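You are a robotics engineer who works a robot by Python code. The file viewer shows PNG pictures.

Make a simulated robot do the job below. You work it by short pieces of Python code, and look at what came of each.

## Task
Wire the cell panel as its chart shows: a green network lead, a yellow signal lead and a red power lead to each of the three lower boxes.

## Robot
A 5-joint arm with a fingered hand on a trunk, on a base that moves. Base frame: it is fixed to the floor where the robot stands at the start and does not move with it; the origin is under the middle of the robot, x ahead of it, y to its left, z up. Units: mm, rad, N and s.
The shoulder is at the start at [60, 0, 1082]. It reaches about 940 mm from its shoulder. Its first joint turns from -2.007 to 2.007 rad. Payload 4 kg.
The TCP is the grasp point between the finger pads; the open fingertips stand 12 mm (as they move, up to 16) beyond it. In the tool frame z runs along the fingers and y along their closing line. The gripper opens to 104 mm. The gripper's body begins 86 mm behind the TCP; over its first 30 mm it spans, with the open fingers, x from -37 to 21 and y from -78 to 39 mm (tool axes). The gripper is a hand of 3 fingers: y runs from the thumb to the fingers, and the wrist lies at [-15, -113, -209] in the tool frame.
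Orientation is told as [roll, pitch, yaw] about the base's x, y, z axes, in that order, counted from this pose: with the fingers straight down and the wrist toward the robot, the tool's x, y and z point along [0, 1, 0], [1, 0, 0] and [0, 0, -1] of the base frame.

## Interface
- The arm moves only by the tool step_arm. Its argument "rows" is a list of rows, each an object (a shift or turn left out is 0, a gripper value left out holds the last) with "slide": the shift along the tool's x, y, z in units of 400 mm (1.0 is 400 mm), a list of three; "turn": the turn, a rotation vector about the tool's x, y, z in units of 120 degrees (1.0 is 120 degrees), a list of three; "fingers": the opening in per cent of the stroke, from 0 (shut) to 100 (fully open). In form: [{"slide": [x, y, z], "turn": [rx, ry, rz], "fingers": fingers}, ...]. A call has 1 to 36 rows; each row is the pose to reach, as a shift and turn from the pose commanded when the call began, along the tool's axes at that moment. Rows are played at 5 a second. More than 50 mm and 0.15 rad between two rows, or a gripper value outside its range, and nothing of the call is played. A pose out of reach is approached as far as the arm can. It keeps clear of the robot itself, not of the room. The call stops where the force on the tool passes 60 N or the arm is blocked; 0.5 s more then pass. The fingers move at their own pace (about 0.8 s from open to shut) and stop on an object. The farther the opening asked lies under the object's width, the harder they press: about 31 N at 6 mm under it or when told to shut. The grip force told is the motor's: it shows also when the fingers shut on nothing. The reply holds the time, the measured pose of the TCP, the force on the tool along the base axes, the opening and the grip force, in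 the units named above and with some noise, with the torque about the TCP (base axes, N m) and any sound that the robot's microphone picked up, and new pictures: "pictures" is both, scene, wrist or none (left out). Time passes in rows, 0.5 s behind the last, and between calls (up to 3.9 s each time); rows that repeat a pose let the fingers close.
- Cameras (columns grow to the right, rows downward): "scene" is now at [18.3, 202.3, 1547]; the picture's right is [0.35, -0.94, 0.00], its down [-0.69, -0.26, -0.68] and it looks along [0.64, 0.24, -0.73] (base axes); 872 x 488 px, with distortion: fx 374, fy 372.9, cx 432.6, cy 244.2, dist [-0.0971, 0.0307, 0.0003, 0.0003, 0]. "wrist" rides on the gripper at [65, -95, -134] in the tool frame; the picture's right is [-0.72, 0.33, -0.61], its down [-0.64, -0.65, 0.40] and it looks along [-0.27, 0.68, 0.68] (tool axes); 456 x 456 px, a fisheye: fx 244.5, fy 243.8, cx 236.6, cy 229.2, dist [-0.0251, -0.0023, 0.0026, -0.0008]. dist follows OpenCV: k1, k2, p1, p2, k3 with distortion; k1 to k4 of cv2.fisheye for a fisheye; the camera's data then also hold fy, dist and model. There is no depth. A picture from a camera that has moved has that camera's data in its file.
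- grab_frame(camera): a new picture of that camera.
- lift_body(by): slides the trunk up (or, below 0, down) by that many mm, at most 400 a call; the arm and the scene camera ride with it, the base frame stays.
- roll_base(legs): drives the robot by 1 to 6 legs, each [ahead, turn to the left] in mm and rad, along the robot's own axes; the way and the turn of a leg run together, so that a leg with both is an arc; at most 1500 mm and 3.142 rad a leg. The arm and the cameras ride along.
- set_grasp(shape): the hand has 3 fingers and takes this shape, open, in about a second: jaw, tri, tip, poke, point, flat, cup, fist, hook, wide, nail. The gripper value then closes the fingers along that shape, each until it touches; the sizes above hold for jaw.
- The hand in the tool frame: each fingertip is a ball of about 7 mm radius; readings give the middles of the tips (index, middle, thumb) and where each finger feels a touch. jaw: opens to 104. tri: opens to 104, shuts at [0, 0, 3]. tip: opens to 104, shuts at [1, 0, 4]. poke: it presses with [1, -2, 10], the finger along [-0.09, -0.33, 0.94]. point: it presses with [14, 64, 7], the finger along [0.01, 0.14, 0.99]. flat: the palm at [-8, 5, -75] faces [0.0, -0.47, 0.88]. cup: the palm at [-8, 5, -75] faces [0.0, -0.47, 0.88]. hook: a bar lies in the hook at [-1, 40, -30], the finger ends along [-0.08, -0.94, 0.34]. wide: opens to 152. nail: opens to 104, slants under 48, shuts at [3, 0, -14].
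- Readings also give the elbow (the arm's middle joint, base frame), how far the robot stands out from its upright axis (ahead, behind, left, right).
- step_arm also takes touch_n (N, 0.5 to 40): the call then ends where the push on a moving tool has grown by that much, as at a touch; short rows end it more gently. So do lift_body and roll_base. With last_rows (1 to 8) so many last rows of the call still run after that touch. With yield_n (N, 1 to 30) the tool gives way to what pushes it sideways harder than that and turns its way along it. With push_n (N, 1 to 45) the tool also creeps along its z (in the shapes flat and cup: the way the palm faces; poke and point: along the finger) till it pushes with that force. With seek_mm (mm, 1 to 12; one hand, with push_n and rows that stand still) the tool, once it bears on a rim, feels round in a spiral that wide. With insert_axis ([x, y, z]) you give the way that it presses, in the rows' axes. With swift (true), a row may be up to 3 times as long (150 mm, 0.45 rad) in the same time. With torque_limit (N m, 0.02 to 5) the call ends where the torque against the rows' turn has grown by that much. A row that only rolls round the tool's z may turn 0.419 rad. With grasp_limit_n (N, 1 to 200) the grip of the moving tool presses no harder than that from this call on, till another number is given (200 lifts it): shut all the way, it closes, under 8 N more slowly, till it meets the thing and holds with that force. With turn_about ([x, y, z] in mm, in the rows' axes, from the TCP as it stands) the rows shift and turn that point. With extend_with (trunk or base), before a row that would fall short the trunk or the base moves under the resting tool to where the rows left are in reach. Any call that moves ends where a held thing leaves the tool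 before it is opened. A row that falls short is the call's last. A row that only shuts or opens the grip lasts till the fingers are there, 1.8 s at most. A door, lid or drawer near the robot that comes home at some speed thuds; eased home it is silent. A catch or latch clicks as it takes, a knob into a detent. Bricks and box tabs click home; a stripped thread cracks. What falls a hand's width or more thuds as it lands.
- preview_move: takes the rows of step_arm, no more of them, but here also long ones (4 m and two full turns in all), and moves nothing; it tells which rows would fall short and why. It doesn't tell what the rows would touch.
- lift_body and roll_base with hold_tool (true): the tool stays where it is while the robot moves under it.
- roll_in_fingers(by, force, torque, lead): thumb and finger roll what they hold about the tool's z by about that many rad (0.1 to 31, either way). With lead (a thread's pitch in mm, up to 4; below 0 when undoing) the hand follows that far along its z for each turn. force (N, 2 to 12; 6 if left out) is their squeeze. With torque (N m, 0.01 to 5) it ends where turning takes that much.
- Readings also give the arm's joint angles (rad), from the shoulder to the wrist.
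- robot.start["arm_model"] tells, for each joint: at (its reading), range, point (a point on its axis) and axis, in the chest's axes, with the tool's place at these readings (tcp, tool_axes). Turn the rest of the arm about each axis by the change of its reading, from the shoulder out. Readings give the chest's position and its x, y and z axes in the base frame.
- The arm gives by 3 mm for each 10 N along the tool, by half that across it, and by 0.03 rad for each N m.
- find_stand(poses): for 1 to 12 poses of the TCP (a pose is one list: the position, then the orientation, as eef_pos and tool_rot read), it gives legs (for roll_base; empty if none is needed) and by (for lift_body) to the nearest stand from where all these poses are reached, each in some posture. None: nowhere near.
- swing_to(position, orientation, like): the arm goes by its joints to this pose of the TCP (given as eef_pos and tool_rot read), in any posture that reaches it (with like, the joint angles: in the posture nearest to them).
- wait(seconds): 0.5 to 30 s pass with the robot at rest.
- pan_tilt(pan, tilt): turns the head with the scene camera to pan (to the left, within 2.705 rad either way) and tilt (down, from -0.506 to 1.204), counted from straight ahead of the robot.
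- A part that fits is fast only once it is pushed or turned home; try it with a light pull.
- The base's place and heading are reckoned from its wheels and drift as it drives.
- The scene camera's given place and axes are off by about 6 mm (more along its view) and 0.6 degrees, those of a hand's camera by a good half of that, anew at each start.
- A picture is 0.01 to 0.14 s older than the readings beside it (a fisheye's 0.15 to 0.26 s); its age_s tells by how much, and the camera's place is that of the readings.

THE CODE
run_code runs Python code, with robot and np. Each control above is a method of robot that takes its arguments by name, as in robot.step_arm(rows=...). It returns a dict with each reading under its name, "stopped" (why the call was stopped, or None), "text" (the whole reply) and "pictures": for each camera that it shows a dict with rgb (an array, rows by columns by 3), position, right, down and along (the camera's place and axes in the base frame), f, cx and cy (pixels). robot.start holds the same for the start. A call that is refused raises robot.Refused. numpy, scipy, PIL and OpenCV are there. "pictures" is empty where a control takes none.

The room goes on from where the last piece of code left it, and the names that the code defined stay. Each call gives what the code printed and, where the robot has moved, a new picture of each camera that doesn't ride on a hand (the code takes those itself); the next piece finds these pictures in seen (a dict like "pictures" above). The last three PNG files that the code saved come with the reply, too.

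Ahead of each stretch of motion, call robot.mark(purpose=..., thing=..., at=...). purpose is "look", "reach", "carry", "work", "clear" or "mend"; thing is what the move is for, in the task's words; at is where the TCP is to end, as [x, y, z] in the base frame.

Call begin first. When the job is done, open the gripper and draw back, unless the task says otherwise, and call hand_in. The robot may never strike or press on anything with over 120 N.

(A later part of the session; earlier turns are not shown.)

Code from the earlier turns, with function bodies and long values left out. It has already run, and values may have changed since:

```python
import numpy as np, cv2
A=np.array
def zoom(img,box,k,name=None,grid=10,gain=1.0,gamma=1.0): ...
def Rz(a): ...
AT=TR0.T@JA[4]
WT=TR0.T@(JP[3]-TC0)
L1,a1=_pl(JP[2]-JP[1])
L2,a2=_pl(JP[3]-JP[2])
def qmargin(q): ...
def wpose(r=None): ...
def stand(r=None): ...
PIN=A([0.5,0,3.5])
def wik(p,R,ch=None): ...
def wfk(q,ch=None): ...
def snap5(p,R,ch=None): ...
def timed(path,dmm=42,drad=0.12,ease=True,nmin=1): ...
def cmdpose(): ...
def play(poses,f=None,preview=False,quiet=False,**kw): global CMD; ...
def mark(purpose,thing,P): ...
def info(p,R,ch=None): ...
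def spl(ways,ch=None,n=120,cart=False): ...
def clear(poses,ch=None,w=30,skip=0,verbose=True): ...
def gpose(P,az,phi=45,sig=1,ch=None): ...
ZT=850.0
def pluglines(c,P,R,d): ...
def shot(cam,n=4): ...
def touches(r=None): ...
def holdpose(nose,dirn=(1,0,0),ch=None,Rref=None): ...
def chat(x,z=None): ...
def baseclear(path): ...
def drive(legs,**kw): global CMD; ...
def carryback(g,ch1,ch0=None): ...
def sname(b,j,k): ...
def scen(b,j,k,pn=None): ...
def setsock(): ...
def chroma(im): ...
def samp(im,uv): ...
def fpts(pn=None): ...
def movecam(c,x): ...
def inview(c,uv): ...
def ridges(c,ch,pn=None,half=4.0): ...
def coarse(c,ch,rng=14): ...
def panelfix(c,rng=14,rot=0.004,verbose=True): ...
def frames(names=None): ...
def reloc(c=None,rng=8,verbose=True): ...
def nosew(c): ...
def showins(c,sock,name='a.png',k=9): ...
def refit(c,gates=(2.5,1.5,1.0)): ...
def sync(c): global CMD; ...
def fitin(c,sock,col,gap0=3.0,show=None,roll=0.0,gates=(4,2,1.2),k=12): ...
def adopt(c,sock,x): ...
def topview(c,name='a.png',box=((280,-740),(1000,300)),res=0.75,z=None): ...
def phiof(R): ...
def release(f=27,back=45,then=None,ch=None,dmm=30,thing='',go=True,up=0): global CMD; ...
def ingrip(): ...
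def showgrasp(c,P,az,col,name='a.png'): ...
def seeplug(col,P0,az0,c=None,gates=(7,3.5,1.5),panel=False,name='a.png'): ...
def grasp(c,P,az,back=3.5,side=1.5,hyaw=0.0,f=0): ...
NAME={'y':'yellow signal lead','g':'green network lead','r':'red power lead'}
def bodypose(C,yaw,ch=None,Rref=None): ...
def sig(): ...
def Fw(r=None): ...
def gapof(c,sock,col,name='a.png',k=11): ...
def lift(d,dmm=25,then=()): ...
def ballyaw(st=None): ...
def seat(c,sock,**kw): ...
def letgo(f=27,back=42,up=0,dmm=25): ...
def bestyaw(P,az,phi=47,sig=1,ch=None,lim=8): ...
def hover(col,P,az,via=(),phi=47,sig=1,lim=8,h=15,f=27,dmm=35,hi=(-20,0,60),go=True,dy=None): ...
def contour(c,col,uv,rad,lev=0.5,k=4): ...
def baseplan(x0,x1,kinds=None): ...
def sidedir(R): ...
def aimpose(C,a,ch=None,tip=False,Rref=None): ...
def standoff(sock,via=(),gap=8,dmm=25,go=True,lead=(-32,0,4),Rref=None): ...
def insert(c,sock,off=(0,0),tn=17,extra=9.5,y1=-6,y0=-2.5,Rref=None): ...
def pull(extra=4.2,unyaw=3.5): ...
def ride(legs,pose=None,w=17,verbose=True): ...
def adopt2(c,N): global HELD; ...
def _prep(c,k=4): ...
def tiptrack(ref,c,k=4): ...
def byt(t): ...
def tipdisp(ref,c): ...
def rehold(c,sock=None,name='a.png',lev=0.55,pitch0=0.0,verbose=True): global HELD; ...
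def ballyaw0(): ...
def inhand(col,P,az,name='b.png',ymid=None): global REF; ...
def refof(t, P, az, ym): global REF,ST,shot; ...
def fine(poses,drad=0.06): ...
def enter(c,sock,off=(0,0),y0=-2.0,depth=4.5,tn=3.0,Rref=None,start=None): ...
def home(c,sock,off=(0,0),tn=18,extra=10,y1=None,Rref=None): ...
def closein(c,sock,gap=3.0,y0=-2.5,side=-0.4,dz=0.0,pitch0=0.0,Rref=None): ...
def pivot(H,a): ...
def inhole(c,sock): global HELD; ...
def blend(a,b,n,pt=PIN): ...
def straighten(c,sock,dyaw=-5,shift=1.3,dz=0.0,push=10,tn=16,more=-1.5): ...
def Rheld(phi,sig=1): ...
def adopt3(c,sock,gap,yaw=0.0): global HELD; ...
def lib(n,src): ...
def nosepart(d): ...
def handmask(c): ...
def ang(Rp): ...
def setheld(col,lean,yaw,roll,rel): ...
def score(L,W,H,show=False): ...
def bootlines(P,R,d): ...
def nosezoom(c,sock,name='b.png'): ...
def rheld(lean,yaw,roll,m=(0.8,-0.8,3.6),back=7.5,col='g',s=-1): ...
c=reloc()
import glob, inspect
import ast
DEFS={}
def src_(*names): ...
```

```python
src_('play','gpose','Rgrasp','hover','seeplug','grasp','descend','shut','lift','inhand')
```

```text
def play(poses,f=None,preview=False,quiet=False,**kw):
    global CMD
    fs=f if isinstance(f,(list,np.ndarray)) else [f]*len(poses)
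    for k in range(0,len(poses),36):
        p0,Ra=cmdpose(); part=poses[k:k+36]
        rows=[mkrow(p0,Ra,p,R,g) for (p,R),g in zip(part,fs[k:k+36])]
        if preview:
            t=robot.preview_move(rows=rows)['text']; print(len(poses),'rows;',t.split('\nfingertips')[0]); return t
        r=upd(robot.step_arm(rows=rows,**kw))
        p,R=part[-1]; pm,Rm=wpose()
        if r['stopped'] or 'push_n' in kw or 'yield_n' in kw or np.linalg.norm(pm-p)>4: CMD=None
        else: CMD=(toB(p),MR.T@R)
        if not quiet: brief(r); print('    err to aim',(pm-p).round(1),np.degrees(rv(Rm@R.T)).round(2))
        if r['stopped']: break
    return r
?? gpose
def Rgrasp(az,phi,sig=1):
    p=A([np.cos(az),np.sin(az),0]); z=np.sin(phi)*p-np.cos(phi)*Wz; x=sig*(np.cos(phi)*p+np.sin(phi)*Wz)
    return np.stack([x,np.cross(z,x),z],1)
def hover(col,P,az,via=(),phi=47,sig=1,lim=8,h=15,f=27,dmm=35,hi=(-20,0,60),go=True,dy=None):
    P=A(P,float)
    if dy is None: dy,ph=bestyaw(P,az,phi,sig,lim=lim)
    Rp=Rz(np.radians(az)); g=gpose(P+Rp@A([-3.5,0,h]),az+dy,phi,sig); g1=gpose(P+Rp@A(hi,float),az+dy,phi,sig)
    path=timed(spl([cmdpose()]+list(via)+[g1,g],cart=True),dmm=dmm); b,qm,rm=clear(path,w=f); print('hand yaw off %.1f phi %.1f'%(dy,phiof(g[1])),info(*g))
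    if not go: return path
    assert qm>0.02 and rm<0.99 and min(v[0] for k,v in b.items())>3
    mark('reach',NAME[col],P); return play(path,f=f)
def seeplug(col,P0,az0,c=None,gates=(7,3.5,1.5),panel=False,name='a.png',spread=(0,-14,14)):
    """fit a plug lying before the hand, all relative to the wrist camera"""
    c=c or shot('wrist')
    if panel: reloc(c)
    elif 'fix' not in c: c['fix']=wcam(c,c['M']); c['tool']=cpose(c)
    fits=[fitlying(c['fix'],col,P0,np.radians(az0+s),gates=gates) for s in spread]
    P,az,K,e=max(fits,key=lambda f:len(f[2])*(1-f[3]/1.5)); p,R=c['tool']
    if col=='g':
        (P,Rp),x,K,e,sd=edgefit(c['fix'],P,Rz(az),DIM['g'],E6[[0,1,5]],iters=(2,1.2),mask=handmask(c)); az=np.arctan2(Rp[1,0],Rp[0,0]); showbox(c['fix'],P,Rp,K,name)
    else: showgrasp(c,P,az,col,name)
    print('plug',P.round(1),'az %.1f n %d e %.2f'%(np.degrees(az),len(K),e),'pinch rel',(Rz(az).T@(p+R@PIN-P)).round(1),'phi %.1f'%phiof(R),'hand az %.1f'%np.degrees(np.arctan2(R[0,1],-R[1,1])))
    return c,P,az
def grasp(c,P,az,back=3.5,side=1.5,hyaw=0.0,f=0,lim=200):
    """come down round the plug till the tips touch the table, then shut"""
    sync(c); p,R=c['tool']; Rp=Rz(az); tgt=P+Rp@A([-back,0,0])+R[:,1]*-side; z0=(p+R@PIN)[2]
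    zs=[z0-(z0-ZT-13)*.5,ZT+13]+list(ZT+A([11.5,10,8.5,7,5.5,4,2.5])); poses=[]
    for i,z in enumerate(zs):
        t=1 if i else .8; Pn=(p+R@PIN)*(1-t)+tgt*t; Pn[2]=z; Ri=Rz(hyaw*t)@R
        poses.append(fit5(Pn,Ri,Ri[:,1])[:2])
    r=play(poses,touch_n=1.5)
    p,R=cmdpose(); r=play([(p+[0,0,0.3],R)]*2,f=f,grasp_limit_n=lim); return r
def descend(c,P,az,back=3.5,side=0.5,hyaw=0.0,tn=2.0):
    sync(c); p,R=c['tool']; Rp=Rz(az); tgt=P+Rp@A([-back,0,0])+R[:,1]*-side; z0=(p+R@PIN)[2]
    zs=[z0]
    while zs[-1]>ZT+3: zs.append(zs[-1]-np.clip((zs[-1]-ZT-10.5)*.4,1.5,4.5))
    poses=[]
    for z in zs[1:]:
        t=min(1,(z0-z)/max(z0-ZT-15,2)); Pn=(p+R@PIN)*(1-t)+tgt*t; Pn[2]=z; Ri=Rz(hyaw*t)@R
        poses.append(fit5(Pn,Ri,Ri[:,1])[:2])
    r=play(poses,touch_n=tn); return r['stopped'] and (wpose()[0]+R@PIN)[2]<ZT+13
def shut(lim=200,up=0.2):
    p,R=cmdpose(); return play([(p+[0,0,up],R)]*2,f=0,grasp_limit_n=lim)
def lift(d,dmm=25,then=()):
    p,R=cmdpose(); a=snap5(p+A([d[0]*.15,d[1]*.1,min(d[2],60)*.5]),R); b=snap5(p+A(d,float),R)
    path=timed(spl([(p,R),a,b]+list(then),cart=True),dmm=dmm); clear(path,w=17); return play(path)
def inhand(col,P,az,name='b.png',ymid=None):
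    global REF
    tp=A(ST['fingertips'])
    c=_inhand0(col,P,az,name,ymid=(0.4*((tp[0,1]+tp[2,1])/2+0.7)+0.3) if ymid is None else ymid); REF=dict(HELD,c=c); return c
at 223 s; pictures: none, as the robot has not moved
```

```python
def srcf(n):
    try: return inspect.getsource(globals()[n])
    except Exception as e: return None
import re
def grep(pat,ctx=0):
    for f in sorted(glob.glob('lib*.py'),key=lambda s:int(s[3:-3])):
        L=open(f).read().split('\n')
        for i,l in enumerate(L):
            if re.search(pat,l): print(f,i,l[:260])
src_('aimpose','standoff','rehold','showins','insert','enter','home','pull','gapof','letgo','seat')
print([n for n in ['gpose','sync','closein','straighten','adopt3','setheld','topview','overlay','fitlying','simlegs','_inhand0'] if n in globals()])
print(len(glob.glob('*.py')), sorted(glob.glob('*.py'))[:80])
```

```text
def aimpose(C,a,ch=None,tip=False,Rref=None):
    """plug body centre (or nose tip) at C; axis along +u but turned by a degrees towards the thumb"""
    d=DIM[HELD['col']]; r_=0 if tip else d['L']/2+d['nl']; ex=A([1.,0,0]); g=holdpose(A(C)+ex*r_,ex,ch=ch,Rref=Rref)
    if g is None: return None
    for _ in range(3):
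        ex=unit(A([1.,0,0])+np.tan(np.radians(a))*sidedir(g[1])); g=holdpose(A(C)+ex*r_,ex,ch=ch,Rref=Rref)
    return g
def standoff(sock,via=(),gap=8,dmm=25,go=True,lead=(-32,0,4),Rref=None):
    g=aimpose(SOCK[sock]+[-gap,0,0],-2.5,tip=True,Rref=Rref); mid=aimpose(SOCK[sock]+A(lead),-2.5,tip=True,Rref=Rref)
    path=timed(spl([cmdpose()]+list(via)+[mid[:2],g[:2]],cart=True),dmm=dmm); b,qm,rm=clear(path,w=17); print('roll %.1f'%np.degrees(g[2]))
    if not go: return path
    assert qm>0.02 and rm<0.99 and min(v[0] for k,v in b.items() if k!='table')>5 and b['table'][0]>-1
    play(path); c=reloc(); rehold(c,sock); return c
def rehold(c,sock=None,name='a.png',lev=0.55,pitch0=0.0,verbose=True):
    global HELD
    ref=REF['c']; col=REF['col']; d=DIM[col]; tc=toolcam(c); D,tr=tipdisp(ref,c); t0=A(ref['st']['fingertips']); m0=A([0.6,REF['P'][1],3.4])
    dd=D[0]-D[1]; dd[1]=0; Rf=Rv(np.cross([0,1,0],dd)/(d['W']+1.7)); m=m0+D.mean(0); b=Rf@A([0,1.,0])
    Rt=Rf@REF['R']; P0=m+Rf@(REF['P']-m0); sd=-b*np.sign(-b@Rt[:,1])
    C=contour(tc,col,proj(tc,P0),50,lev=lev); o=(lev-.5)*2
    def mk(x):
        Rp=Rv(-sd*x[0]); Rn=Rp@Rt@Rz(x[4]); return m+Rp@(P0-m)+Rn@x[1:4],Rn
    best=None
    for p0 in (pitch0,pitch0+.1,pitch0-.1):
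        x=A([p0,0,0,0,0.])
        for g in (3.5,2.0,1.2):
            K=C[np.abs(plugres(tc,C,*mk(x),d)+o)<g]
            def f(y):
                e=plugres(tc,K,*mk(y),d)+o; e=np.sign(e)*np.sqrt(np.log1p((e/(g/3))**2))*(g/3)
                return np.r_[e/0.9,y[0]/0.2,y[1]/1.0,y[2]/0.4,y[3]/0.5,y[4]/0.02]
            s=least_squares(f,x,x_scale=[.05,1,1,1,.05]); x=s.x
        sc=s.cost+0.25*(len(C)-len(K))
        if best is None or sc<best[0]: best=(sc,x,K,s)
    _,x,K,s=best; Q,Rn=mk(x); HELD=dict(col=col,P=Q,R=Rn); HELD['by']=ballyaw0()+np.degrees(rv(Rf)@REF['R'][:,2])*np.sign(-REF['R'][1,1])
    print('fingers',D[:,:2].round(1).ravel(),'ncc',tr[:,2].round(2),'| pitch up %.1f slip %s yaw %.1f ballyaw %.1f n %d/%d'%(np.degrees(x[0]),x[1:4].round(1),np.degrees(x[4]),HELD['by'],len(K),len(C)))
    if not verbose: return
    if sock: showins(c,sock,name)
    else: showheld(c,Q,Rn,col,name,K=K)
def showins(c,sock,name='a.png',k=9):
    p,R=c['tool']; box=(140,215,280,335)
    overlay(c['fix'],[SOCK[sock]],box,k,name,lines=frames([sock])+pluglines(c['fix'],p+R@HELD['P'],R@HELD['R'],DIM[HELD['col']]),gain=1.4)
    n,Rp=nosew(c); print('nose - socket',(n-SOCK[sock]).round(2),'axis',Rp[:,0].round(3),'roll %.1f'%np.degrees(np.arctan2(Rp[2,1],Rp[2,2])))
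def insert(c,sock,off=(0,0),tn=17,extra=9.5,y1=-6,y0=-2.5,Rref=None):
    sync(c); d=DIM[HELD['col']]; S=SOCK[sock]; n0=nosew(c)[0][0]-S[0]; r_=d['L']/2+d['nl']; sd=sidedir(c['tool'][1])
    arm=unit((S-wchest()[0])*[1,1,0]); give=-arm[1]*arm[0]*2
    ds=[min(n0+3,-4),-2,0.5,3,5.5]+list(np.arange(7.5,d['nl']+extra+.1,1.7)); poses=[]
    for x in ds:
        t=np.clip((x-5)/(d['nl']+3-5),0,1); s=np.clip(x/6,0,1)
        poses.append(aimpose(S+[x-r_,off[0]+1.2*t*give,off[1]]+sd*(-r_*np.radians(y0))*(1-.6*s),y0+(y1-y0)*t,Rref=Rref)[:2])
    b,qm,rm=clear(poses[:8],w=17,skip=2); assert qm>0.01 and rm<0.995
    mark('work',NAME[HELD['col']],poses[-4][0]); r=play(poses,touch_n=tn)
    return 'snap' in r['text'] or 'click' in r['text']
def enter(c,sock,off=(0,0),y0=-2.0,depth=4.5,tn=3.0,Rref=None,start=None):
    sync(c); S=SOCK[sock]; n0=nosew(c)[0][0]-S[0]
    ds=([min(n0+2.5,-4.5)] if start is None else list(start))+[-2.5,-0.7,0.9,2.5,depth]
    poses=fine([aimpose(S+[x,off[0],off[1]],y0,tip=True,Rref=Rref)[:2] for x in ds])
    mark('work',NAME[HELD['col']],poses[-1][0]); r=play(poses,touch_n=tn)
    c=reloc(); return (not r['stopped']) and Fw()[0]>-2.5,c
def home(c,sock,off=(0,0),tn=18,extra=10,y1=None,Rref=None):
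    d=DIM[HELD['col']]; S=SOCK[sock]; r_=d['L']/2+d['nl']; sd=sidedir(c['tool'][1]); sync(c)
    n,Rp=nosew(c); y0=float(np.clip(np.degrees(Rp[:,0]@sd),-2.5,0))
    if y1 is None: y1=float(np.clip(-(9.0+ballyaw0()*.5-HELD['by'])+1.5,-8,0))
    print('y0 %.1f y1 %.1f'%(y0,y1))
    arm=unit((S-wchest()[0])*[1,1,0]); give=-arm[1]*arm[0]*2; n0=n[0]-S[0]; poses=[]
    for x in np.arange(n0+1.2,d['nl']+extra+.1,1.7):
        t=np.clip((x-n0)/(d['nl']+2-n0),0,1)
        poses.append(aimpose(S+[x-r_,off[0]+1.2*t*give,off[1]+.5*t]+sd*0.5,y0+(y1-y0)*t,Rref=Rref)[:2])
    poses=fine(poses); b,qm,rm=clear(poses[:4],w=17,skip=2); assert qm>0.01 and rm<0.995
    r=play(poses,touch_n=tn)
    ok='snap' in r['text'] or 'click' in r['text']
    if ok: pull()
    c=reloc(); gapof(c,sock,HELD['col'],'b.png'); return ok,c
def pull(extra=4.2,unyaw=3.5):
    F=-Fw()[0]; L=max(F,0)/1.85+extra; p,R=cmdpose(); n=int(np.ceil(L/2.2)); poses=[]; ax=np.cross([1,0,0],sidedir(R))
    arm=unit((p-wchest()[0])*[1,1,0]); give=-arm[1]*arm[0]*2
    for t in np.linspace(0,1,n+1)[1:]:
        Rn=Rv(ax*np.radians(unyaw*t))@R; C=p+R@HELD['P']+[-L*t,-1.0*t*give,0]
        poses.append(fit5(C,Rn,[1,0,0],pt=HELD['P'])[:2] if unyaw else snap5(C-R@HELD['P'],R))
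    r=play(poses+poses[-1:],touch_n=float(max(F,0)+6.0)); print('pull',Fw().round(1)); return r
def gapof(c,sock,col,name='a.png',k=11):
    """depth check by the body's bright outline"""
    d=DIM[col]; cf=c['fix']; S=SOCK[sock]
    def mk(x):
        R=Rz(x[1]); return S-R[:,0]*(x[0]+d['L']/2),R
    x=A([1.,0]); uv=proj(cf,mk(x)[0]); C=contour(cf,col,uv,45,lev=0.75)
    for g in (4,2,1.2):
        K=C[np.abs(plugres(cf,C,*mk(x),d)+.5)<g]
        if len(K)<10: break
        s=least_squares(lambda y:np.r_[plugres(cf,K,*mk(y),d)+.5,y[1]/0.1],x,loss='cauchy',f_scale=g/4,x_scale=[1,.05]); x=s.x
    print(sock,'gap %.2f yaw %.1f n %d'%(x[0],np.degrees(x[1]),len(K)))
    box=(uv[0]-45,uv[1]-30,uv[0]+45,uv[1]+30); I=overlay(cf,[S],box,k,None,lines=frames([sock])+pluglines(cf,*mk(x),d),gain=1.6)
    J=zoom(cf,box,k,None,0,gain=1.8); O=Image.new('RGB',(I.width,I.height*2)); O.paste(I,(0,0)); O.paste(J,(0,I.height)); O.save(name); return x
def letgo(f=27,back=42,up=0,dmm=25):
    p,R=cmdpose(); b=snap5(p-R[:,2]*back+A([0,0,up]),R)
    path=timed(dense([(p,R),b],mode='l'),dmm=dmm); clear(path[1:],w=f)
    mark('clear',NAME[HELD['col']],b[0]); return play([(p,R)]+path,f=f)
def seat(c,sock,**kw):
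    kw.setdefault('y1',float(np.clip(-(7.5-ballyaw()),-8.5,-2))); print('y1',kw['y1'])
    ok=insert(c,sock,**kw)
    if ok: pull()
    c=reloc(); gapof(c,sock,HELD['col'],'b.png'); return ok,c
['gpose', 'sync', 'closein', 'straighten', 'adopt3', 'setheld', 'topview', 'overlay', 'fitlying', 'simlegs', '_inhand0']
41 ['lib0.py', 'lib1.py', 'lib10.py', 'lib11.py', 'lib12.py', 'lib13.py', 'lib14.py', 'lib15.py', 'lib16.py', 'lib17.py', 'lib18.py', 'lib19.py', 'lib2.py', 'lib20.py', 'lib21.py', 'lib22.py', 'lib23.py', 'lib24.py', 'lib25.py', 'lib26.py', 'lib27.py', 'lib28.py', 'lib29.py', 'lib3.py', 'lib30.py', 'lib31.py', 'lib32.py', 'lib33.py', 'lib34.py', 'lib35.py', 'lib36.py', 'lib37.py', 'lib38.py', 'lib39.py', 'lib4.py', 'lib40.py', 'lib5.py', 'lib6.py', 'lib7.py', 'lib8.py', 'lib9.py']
at 223 s; pictures: none, as the robot has not moved
```

```python
src_('refitg','aim2','dirn','levelaim','levelphi','fitin','nudge','nudge2','tug','heldinfo','turnflat','flatpose','leanof','standfor','bodypose','nosew','fakeheld')
```

```text
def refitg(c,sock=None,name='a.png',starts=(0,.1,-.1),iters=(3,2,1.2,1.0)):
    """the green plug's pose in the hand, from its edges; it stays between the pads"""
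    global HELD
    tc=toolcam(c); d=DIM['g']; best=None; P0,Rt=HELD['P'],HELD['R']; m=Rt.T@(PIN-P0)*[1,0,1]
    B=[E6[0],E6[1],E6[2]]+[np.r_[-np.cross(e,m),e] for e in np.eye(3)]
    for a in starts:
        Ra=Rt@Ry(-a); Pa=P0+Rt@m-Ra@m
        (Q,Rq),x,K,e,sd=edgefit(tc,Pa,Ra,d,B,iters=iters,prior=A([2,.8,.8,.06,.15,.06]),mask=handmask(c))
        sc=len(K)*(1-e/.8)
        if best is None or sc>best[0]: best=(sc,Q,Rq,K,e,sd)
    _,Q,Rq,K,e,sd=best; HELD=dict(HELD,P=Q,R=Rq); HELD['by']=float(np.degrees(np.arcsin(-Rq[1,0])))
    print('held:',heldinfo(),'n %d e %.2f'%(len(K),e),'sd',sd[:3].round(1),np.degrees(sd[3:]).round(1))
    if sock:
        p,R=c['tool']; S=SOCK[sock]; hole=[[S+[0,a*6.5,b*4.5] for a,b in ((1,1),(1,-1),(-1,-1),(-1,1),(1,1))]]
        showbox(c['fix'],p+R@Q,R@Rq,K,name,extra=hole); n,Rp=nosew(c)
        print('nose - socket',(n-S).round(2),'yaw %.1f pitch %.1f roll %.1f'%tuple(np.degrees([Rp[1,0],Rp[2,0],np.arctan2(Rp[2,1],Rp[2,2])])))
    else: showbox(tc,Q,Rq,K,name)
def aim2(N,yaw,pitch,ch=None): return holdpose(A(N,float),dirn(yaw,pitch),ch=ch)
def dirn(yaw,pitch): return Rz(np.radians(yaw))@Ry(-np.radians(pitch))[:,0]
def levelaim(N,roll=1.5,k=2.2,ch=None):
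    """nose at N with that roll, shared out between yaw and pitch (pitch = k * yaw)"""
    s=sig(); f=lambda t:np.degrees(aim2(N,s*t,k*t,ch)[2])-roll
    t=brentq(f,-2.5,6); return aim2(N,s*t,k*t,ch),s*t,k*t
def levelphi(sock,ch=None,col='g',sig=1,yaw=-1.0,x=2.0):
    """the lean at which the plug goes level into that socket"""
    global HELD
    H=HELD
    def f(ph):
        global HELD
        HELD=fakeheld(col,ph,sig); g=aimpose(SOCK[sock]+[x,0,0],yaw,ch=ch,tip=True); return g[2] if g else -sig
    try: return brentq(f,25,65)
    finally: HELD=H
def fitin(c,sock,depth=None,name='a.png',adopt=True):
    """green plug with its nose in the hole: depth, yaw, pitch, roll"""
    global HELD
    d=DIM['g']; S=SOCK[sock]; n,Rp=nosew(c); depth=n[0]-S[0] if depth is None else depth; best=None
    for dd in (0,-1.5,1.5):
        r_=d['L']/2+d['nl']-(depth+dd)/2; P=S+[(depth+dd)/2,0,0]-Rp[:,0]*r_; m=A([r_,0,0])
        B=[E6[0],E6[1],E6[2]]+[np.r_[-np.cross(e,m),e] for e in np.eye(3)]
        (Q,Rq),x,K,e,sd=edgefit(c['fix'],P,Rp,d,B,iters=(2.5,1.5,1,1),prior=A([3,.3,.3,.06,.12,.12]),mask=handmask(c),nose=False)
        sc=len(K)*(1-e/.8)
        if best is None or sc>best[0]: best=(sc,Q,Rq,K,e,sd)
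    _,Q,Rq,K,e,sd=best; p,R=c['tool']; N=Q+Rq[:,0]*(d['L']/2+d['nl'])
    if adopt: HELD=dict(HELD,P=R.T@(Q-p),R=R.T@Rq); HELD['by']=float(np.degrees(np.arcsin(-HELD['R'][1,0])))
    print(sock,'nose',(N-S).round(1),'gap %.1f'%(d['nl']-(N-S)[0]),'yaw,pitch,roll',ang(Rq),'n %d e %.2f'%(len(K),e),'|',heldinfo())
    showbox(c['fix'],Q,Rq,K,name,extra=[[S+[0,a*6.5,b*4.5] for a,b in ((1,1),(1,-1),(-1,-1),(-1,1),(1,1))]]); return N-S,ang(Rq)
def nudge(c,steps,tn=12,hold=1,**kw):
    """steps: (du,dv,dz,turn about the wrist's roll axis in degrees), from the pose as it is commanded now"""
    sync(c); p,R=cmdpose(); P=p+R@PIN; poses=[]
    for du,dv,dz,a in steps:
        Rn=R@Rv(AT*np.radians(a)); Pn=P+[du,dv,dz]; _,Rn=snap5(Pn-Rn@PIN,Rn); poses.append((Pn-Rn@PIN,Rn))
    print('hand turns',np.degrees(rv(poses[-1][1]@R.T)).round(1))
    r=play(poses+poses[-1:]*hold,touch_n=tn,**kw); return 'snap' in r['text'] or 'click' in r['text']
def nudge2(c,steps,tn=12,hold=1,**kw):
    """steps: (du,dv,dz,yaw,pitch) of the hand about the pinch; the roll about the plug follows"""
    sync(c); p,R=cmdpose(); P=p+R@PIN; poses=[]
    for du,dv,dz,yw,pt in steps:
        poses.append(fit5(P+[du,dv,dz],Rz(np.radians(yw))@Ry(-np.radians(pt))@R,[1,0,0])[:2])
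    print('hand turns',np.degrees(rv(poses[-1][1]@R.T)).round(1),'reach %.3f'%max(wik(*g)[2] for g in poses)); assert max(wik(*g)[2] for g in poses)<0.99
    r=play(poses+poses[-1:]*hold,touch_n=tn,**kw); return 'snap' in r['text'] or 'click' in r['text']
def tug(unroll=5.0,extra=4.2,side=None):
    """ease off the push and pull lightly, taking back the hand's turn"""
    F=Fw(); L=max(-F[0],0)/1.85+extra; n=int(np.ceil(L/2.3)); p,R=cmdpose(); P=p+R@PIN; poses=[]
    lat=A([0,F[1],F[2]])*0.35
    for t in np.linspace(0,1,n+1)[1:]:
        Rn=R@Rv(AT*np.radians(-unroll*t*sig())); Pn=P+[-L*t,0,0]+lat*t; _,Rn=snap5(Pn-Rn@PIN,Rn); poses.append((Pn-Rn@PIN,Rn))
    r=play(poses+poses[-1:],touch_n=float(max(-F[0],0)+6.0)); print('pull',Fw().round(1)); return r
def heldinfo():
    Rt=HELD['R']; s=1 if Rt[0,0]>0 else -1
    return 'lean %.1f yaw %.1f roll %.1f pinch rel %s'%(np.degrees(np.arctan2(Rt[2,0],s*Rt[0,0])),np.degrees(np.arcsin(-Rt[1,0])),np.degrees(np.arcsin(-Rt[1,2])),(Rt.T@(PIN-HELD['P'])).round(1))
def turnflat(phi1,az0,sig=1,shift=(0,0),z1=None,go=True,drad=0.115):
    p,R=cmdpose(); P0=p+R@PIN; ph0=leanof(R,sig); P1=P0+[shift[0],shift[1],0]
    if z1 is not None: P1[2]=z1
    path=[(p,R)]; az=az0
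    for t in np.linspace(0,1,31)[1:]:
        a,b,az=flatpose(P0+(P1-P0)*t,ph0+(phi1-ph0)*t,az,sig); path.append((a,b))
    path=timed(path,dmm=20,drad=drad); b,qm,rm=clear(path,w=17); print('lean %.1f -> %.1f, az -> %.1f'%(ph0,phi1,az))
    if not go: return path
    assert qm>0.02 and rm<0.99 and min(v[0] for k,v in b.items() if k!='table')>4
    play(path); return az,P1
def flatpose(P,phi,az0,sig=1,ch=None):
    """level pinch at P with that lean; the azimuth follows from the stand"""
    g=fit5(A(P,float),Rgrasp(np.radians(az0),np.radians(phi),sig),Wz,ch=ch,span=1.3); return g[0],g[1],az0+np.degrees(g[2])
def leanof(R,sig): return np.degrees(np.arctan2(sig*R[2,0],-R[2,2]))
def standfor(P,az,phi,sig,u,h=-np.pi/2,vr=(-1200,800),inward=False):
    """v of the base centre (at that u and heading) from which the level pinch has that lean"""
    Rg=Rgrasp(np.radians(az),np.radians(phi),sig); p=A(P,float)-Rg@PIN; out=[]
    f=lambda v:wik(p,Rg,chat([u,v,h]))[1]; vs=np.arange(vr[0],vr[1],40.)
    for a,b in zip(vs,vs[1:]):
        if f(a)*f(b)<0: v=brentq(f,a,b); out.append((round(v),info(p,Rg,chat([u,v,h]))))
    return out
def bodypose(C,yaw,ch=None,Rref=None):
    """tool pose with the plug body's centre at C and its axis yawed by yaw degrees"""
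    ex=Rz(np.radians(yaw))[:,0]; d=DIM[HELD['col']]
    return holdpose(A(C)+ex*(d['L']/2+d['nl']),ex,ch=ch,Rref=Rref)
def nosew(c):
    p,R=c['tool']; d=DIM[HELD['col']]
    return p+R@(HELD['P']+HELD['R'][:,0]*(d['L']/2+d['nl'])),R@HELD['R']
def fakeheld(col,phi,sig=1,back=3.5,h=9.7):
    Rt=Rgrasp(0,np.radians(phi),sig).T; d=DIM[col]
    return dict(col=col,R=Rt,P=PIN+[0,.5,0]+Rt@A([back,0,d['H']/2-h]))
at 223 s; pictures: none, as the robot has not moved
```

```python
src_('obstacles','handsph','ride','holdcheck','upright','legsto','legs2','baseplan','bestyaw','release','wcam','cpose','toolcam','zoom','jpose','ontable','phiof','fk','ik')
```

```text
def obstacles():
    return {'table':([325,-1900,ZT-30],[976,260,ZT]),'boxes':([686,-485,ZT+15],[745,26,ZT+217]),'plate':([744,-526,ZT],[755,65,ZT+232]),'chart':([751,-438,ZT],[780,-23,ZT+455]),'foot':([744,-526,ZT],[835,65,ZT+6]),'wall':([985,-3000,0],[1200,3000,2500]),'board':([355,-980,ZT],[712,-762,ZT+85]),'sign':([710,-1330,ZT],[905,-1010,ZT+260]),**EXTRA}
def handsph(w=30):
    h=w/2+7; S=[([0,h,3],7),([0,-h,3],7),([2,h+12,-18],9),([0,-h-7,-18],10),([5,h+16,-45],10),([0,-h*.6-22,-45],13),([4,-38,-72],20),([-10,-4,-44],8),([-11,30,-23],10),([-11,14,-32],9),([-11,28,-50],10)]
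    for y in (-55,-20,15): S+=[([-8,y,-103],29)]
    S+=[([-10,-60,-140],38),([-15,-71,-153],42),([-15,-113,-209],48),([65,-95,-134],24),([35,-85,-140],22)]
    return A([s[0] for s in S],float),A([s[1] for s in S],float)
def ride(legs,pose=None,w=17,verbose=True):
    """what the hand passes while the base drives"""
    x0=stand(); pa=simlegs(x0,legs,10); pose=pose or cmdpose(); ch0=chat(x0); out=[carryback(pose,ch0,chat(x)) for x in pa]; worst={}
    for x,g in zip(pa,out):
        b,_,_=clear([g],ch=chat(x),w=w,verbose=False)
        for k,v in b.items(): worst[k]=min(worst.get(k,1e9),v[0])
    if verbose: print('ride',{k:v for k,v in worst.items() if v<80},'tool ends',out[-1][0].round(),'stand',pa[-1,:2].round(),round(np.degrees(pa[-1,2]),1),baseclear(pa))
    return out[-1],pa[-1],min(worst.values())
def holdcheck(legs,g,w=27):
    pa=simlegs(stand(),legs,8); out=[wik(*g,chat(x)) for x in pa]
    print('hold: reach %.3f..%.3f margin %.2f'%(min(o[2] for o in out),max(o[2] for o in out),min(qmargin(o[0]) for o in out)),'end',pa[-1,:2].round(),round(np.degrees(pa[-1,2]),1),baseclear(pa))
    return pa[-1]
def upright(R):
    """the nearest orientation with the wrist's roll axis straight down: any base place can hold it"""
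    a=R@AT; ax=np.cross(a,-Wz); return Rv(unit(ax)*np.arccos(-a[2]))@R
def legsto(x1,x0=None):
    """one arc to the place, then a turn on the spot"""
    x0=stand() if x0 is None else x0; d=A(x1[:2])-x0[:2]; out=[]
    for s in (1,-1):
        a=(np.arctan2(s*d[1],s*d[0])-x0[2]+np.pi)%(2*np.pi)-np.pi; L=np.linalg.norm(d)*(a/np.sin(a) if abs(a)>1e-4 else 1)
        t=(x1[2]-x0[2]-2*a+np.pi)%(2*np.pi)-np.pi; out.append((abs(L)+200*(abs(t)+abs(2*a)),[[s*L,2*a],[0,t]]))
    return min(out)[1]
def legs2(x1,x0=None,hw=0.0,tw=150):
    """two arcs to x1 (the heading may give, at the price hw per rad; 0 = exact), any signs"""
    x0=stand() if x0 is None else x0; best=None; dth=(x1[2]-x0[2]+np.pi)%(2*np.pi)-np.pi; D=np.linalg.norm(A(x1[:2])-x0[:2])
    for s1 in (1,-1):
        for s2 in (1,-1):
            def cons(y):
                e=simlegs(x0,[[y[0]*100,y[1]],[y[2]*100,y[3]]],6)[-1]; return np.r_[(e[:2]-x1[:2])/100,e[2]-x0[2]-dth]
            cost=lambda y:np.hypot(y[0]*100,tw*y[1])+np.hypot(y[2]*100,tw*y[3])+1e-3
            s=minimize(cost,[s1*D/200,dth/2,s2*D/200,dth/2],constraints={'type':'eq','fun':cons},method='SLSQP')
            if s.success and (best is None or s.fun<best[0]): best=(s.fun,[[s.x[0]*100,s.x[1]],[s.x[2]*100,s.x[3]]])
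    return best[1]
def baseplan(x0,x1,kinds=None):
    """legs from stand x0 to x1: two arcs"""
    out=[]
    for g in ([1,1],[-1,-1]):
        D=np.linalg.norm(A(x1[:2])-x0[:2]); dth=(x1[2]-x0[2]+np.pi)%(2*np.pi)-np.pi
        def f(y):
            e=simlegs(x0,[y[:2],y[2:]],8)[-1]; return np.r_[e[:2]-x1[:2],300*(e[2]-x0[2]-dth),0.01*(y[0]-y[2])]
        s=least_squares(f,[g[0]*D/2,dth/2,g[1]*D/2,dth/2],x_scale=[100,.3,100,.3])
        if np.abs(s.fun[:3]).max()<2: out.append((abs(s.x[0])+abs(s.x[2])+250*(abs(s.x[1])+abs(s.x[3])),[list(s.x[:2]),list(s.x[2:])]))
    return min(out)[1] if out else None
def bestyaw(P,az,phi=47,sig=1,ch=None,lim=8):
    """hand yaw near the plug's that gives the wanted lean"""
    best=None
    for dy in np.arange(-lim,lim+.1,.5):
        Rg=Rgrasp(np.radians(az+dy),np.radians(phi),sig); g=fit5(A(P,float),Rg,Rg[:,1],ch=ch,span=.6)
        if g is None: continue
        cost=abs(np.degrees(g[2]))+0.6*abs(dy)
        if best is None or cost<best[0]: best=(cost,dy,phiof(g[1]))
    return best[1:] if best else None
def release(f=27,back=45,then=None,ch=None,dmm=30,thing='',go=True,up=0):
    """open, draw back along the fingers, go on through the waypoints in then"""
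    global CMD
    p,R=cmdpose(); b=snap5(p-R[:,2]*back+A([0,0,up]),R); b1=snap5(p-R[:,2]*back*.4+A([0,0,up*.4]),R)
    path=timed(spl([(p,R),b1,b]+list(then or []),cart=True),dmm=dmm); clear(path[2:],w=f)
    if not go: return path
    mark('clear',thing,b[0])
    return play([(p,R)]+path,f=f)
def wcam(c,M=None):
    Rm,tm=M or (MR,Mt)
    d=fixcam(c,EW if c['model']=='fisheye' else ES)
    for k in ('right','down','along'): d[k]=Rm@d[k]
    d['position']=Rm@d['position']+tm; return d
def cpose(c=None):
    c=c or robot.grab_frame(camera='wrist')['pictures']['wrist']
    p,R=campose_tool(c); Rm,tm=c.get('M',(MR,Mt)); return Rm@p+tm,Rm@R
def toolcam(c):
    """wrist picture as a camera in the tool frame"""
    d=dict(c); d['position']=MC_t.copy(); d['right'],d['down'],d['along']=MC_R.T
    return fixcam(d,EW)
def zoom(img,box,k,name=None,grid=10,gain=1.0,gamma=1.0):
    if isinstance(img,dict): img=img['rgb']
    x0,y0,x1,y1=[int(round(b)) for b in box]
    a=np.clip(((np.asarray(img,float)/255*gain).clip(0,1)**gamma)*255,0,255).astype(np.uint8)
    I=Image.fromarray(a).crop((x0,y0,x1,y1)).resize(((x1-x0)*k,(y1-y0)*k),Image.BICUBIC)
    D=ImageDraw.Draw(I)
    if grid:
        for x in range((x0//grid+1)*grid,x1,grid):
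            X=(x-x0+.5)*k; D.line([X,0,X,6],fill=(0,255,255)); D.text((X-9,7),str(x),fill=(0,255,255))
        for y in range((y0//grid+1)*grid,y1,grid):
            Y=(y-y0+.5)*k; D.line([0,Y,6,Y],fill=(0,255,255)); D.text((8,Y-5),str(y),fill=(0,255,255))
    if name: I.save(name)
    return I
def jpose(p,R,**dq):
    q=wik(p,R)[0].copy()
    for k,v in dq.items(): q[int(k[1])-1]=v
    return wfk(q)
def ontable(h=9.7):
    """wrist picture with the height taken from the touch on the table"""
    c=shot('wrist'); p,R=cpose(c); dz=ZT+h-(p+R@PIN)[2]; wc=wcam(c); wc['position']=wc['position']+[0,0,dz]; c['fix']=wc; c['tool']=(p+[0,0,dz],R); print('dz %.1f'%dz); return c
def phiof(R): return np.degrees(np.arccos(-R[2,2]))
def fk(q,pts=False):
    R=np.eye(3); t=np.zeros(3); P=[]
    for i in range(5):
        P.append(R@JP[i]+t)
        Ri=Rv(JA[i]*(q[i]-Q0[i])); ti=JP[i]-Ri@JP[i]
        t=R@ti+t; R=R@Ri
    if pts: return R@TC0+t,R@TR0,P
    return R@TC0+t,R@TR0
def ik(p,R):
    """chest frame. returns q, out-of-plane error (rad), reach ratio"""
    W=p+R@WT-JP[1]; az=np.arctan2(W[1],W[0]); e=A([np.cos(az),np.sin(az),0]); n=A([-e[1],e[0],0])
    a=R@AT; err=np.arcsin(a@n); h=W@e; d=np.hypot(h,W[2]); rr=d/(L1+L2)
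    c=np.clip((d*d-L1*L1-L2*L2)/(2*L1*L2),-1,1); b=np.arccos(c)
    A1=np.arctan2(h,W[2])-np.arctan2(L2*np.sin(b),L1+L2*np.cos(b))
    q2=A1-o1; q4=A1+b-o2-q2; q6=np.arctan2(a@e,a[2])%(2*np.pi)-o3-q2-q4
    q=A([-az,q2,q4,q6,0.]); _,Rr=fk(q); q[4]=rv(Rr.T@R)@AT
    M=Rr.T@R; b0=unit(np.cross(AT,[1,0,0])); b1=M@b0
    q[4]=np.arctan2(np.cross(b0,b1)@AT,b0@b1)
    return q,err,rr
at 223 s; pictures: none, as the robot has not moved
```

```python
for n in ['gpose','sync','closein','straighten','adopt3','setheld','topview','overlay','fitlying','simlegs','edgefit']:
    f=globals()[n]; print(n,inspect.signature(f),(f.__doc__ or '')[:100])
cs=shot('scene'); cw=shot('wrist')
zoom(cs,(0,0,872,488),2,'a.png',50)
zoom(cw,(0,0,456,456),2,'b.png',50,gain=1.3)
r=topview(cs); print(type(r)); print(stand(),wpose()[0], PIN, AT)
```

```text
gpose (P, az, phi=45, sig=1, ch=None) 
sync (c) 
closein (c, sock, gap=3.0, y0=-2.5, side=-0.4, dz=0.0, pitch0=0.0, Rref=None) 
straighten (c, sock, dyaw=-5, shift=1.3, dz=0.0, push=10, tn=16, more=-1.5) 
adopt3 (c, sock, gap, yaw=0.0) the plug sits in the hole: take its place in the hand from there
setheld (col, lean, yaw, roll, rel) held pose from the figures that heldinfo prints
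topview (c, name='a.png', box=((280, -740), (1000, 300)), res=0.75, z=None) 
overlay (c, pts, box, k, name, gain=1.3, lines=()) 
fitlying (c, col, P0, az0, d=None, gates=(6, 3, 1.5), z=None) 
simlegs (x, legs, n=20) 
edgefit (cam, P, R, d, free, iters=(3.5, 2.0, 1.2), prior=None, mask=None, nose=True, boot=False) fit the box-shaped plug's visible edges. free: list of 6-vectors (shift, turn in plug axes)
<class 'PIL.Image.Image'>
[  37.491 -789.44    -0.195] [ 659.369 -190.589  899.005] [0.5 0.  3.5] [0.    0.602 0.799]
at 227 s; pictures: b.png, a.png
```

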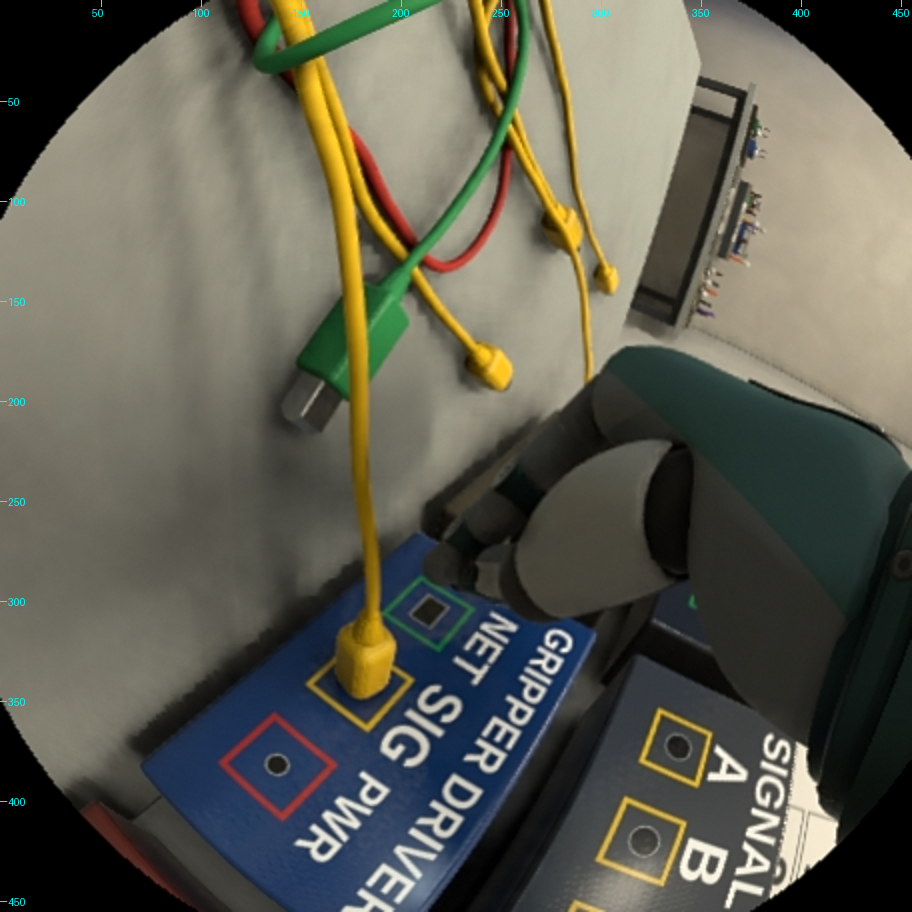

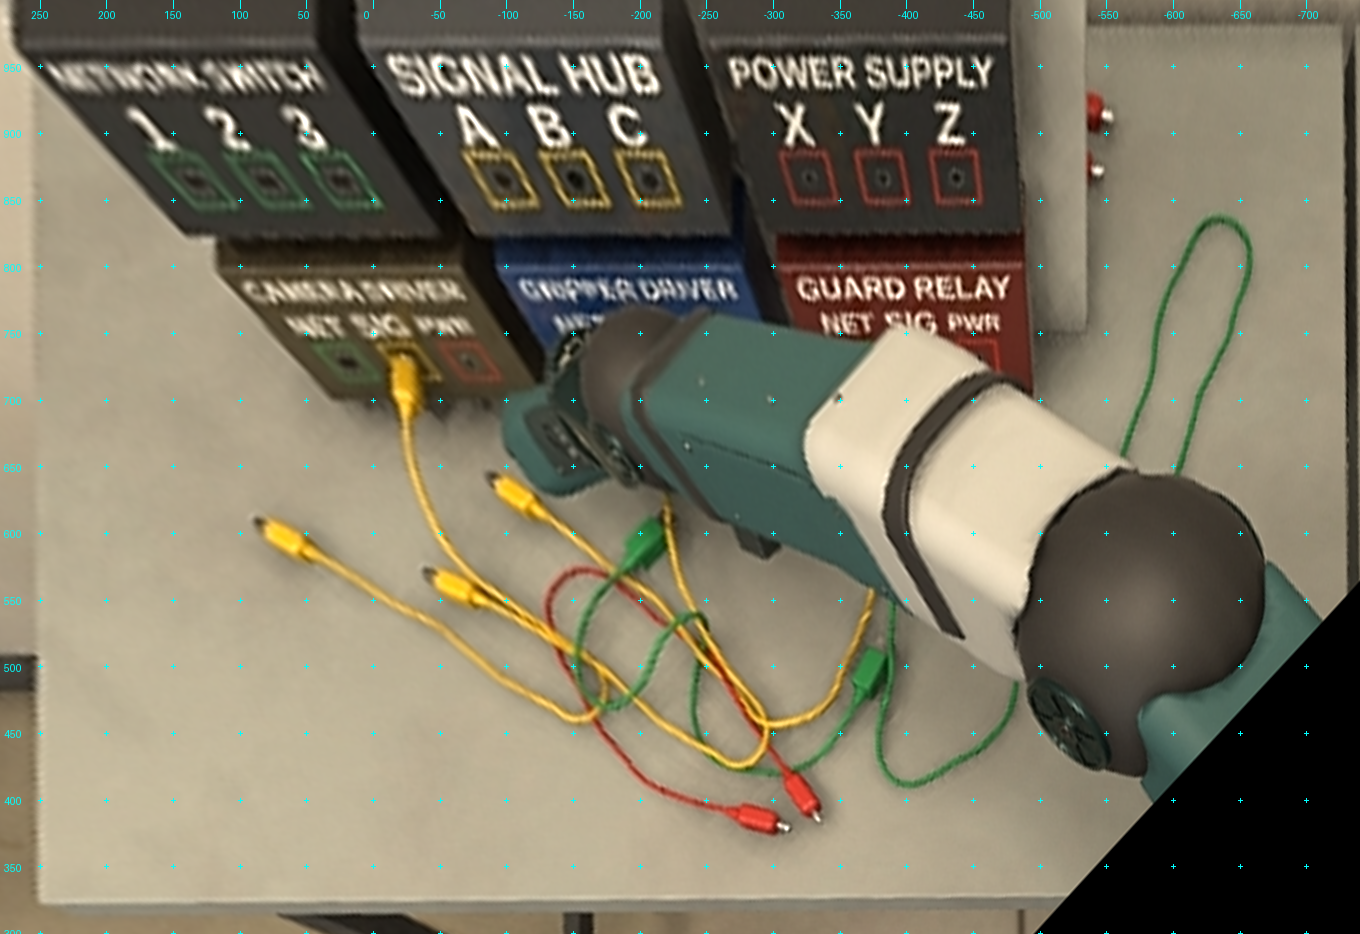

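```python
am=robot.start['arm_model']; print([ (j['range']) for j in am['joints']] if isinstance(am,dict) and 'joints' in am else am)
print(L1,L2,WT,ST['text'])
print(NAME)
P=A([605,-545,ZT+7.2])
for az,ph in ((163,-45),(163,-48),(160,-45)):
    g=gpose(P,az,ph,1); print(az,ph,info(*g),phiof(g[1]),leanof(g[1],1))
print(info(*wpose()))
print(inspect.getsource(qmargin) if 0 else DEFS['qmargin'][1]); print(DEFS['mkrow'][1])
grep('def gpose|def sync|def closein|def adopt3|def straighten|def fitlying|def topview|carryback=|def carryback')
```

```text
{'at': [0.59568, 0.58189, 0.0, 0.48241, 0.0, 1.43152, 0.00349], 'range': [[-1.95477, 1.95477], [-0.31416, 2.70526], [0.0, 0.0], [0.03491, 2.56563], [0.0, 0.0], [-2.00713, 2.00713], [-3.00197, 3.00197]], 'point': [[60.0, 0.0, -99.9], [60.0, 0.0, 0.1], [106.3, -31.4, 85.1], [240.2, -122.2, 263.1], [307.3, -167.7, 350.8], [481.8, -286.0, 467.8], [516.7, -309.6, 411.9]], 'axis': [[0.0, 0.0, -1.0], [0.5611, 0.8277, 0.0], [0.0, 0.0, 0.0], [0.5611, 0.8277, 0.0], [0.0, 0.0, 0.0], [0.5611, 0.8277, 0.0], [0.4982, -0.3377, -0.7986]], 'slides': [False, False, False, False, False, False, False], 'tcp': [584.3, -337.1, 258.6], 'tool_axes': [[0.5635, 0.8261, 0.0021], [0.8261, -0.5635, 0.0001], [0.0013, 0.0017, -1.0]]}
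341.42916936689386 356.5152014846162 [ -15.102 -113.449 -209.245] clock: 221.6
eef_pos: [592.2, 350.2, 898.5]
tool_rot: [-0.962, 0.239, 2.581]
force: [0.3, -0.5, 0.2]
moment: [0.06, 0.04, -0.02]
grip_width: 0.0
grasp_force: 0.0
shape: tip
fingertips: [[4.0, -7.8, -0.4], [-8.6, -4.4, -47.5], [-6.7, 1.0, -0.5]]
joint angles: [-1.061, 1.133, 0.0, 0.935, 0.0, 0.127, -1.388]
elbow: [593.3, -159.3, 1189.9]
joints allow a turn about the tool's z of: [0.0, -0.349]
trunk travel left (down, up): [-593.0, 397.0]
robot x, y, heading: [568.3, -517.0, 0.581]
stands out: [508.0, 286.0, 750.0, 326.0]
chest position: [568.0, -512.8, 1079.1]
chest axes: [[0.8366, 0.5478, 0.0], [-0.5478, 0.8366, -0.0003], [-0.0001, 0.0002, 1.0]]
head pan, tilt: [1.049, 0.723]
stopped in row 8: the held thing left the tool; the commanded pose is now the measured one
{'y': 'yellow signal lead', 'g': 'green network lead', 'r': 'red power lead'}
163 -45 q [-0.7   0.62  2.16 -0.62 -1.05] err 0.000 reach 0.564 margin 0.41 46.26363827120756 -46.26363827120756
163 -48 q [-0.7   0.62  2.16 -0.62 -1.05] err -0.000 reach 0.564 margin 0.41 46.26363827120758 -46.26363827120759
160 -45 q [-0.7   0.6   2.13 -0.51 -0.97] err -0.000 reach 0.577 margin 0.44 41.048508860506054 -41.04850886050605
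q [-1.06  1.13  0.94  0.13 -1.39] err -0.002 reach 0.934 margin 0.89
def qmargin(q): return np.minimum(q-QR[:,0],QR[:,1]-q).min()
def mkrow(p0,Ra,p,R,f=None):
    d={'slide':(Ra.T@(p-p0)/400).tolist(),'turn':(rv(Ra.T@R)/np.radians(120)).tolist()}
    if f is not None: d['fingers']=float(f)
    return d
at 227 s; pictures: none, as the robot has not moved
```

```python
p,R=cmdpose(); P=A([605,-545,ZT+7.2]); az=163
b=snap5(p-R[:,2]*45+A([0,0,10]),R)
Rp=Rz(np.radians(az)); g=gpose(P+Rp@A([2,0,24]),az,-45,1); g1=gpose(P+Rp@A([22,0,70]),az,-45,1)
mid=wfk((wik(*b)[0]+wik(*g1)[0])/2); mid=snap5(A([600,-370,965.]),mid[1])
path=timed(spl([(p,R),b,mid,g1,g],cart=True),dmm=40); bb,qm,rm=clear(path[1:],w=27)
print(len(path),[np.round(x[0]) for x in path[::2]])
assert qm>.05 and rm<.99 and min(v[0] for v in bb.values())>3
mark('reach',NAME['g'],P)
r=play(path,f=[0,10,20]+[27]*(len(path)-3))
c=shot('wrist'); zoom(c,(0,0,456,456),2,'b.png',50,gain=1.2)
c,P,az=seeplug('g',P,163,c=c)
```

```text
clear {'table': (24.9, 12, 0), 'boxes': (43.0, 0, 1)} qmargin 0.35 reach 0.903
14 [array([ 650., -191.,  908.]), array([ 614., -216.,  947.]), array([ 606., -291.,  960.]), array([ 600., -367.,  965.]), array([ 592., -442.,  960.]), array([ 584., -516.,  944.]), array([ 595., -543.,  896.])]
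t 230.6 pinch [ 603.4 -546.4  880.9] F [-0.1 -0.1  0.3] M [0.01 0.01 0.01] w 27.8 g 0.0 tips [[0.2, 21.3, 4.2], [-8.6, -2.5, -46.7], [0.5, -22.3, 3.1]] stop None
    joints allow a turn about the tool's z of: [0.0, 0.0]
    err to aim [ 0.3 -2.  -0.3] [ 0.14  0.06 -0.25]
plug [ 598.8 -543.2  857.2] az 164.6 n 88 e 0.22 pinch rel [-4.1  1.5 24. ] phi 46.0 hand az 162.9
at 231 s; pictures: scene, b.png, a.png
```

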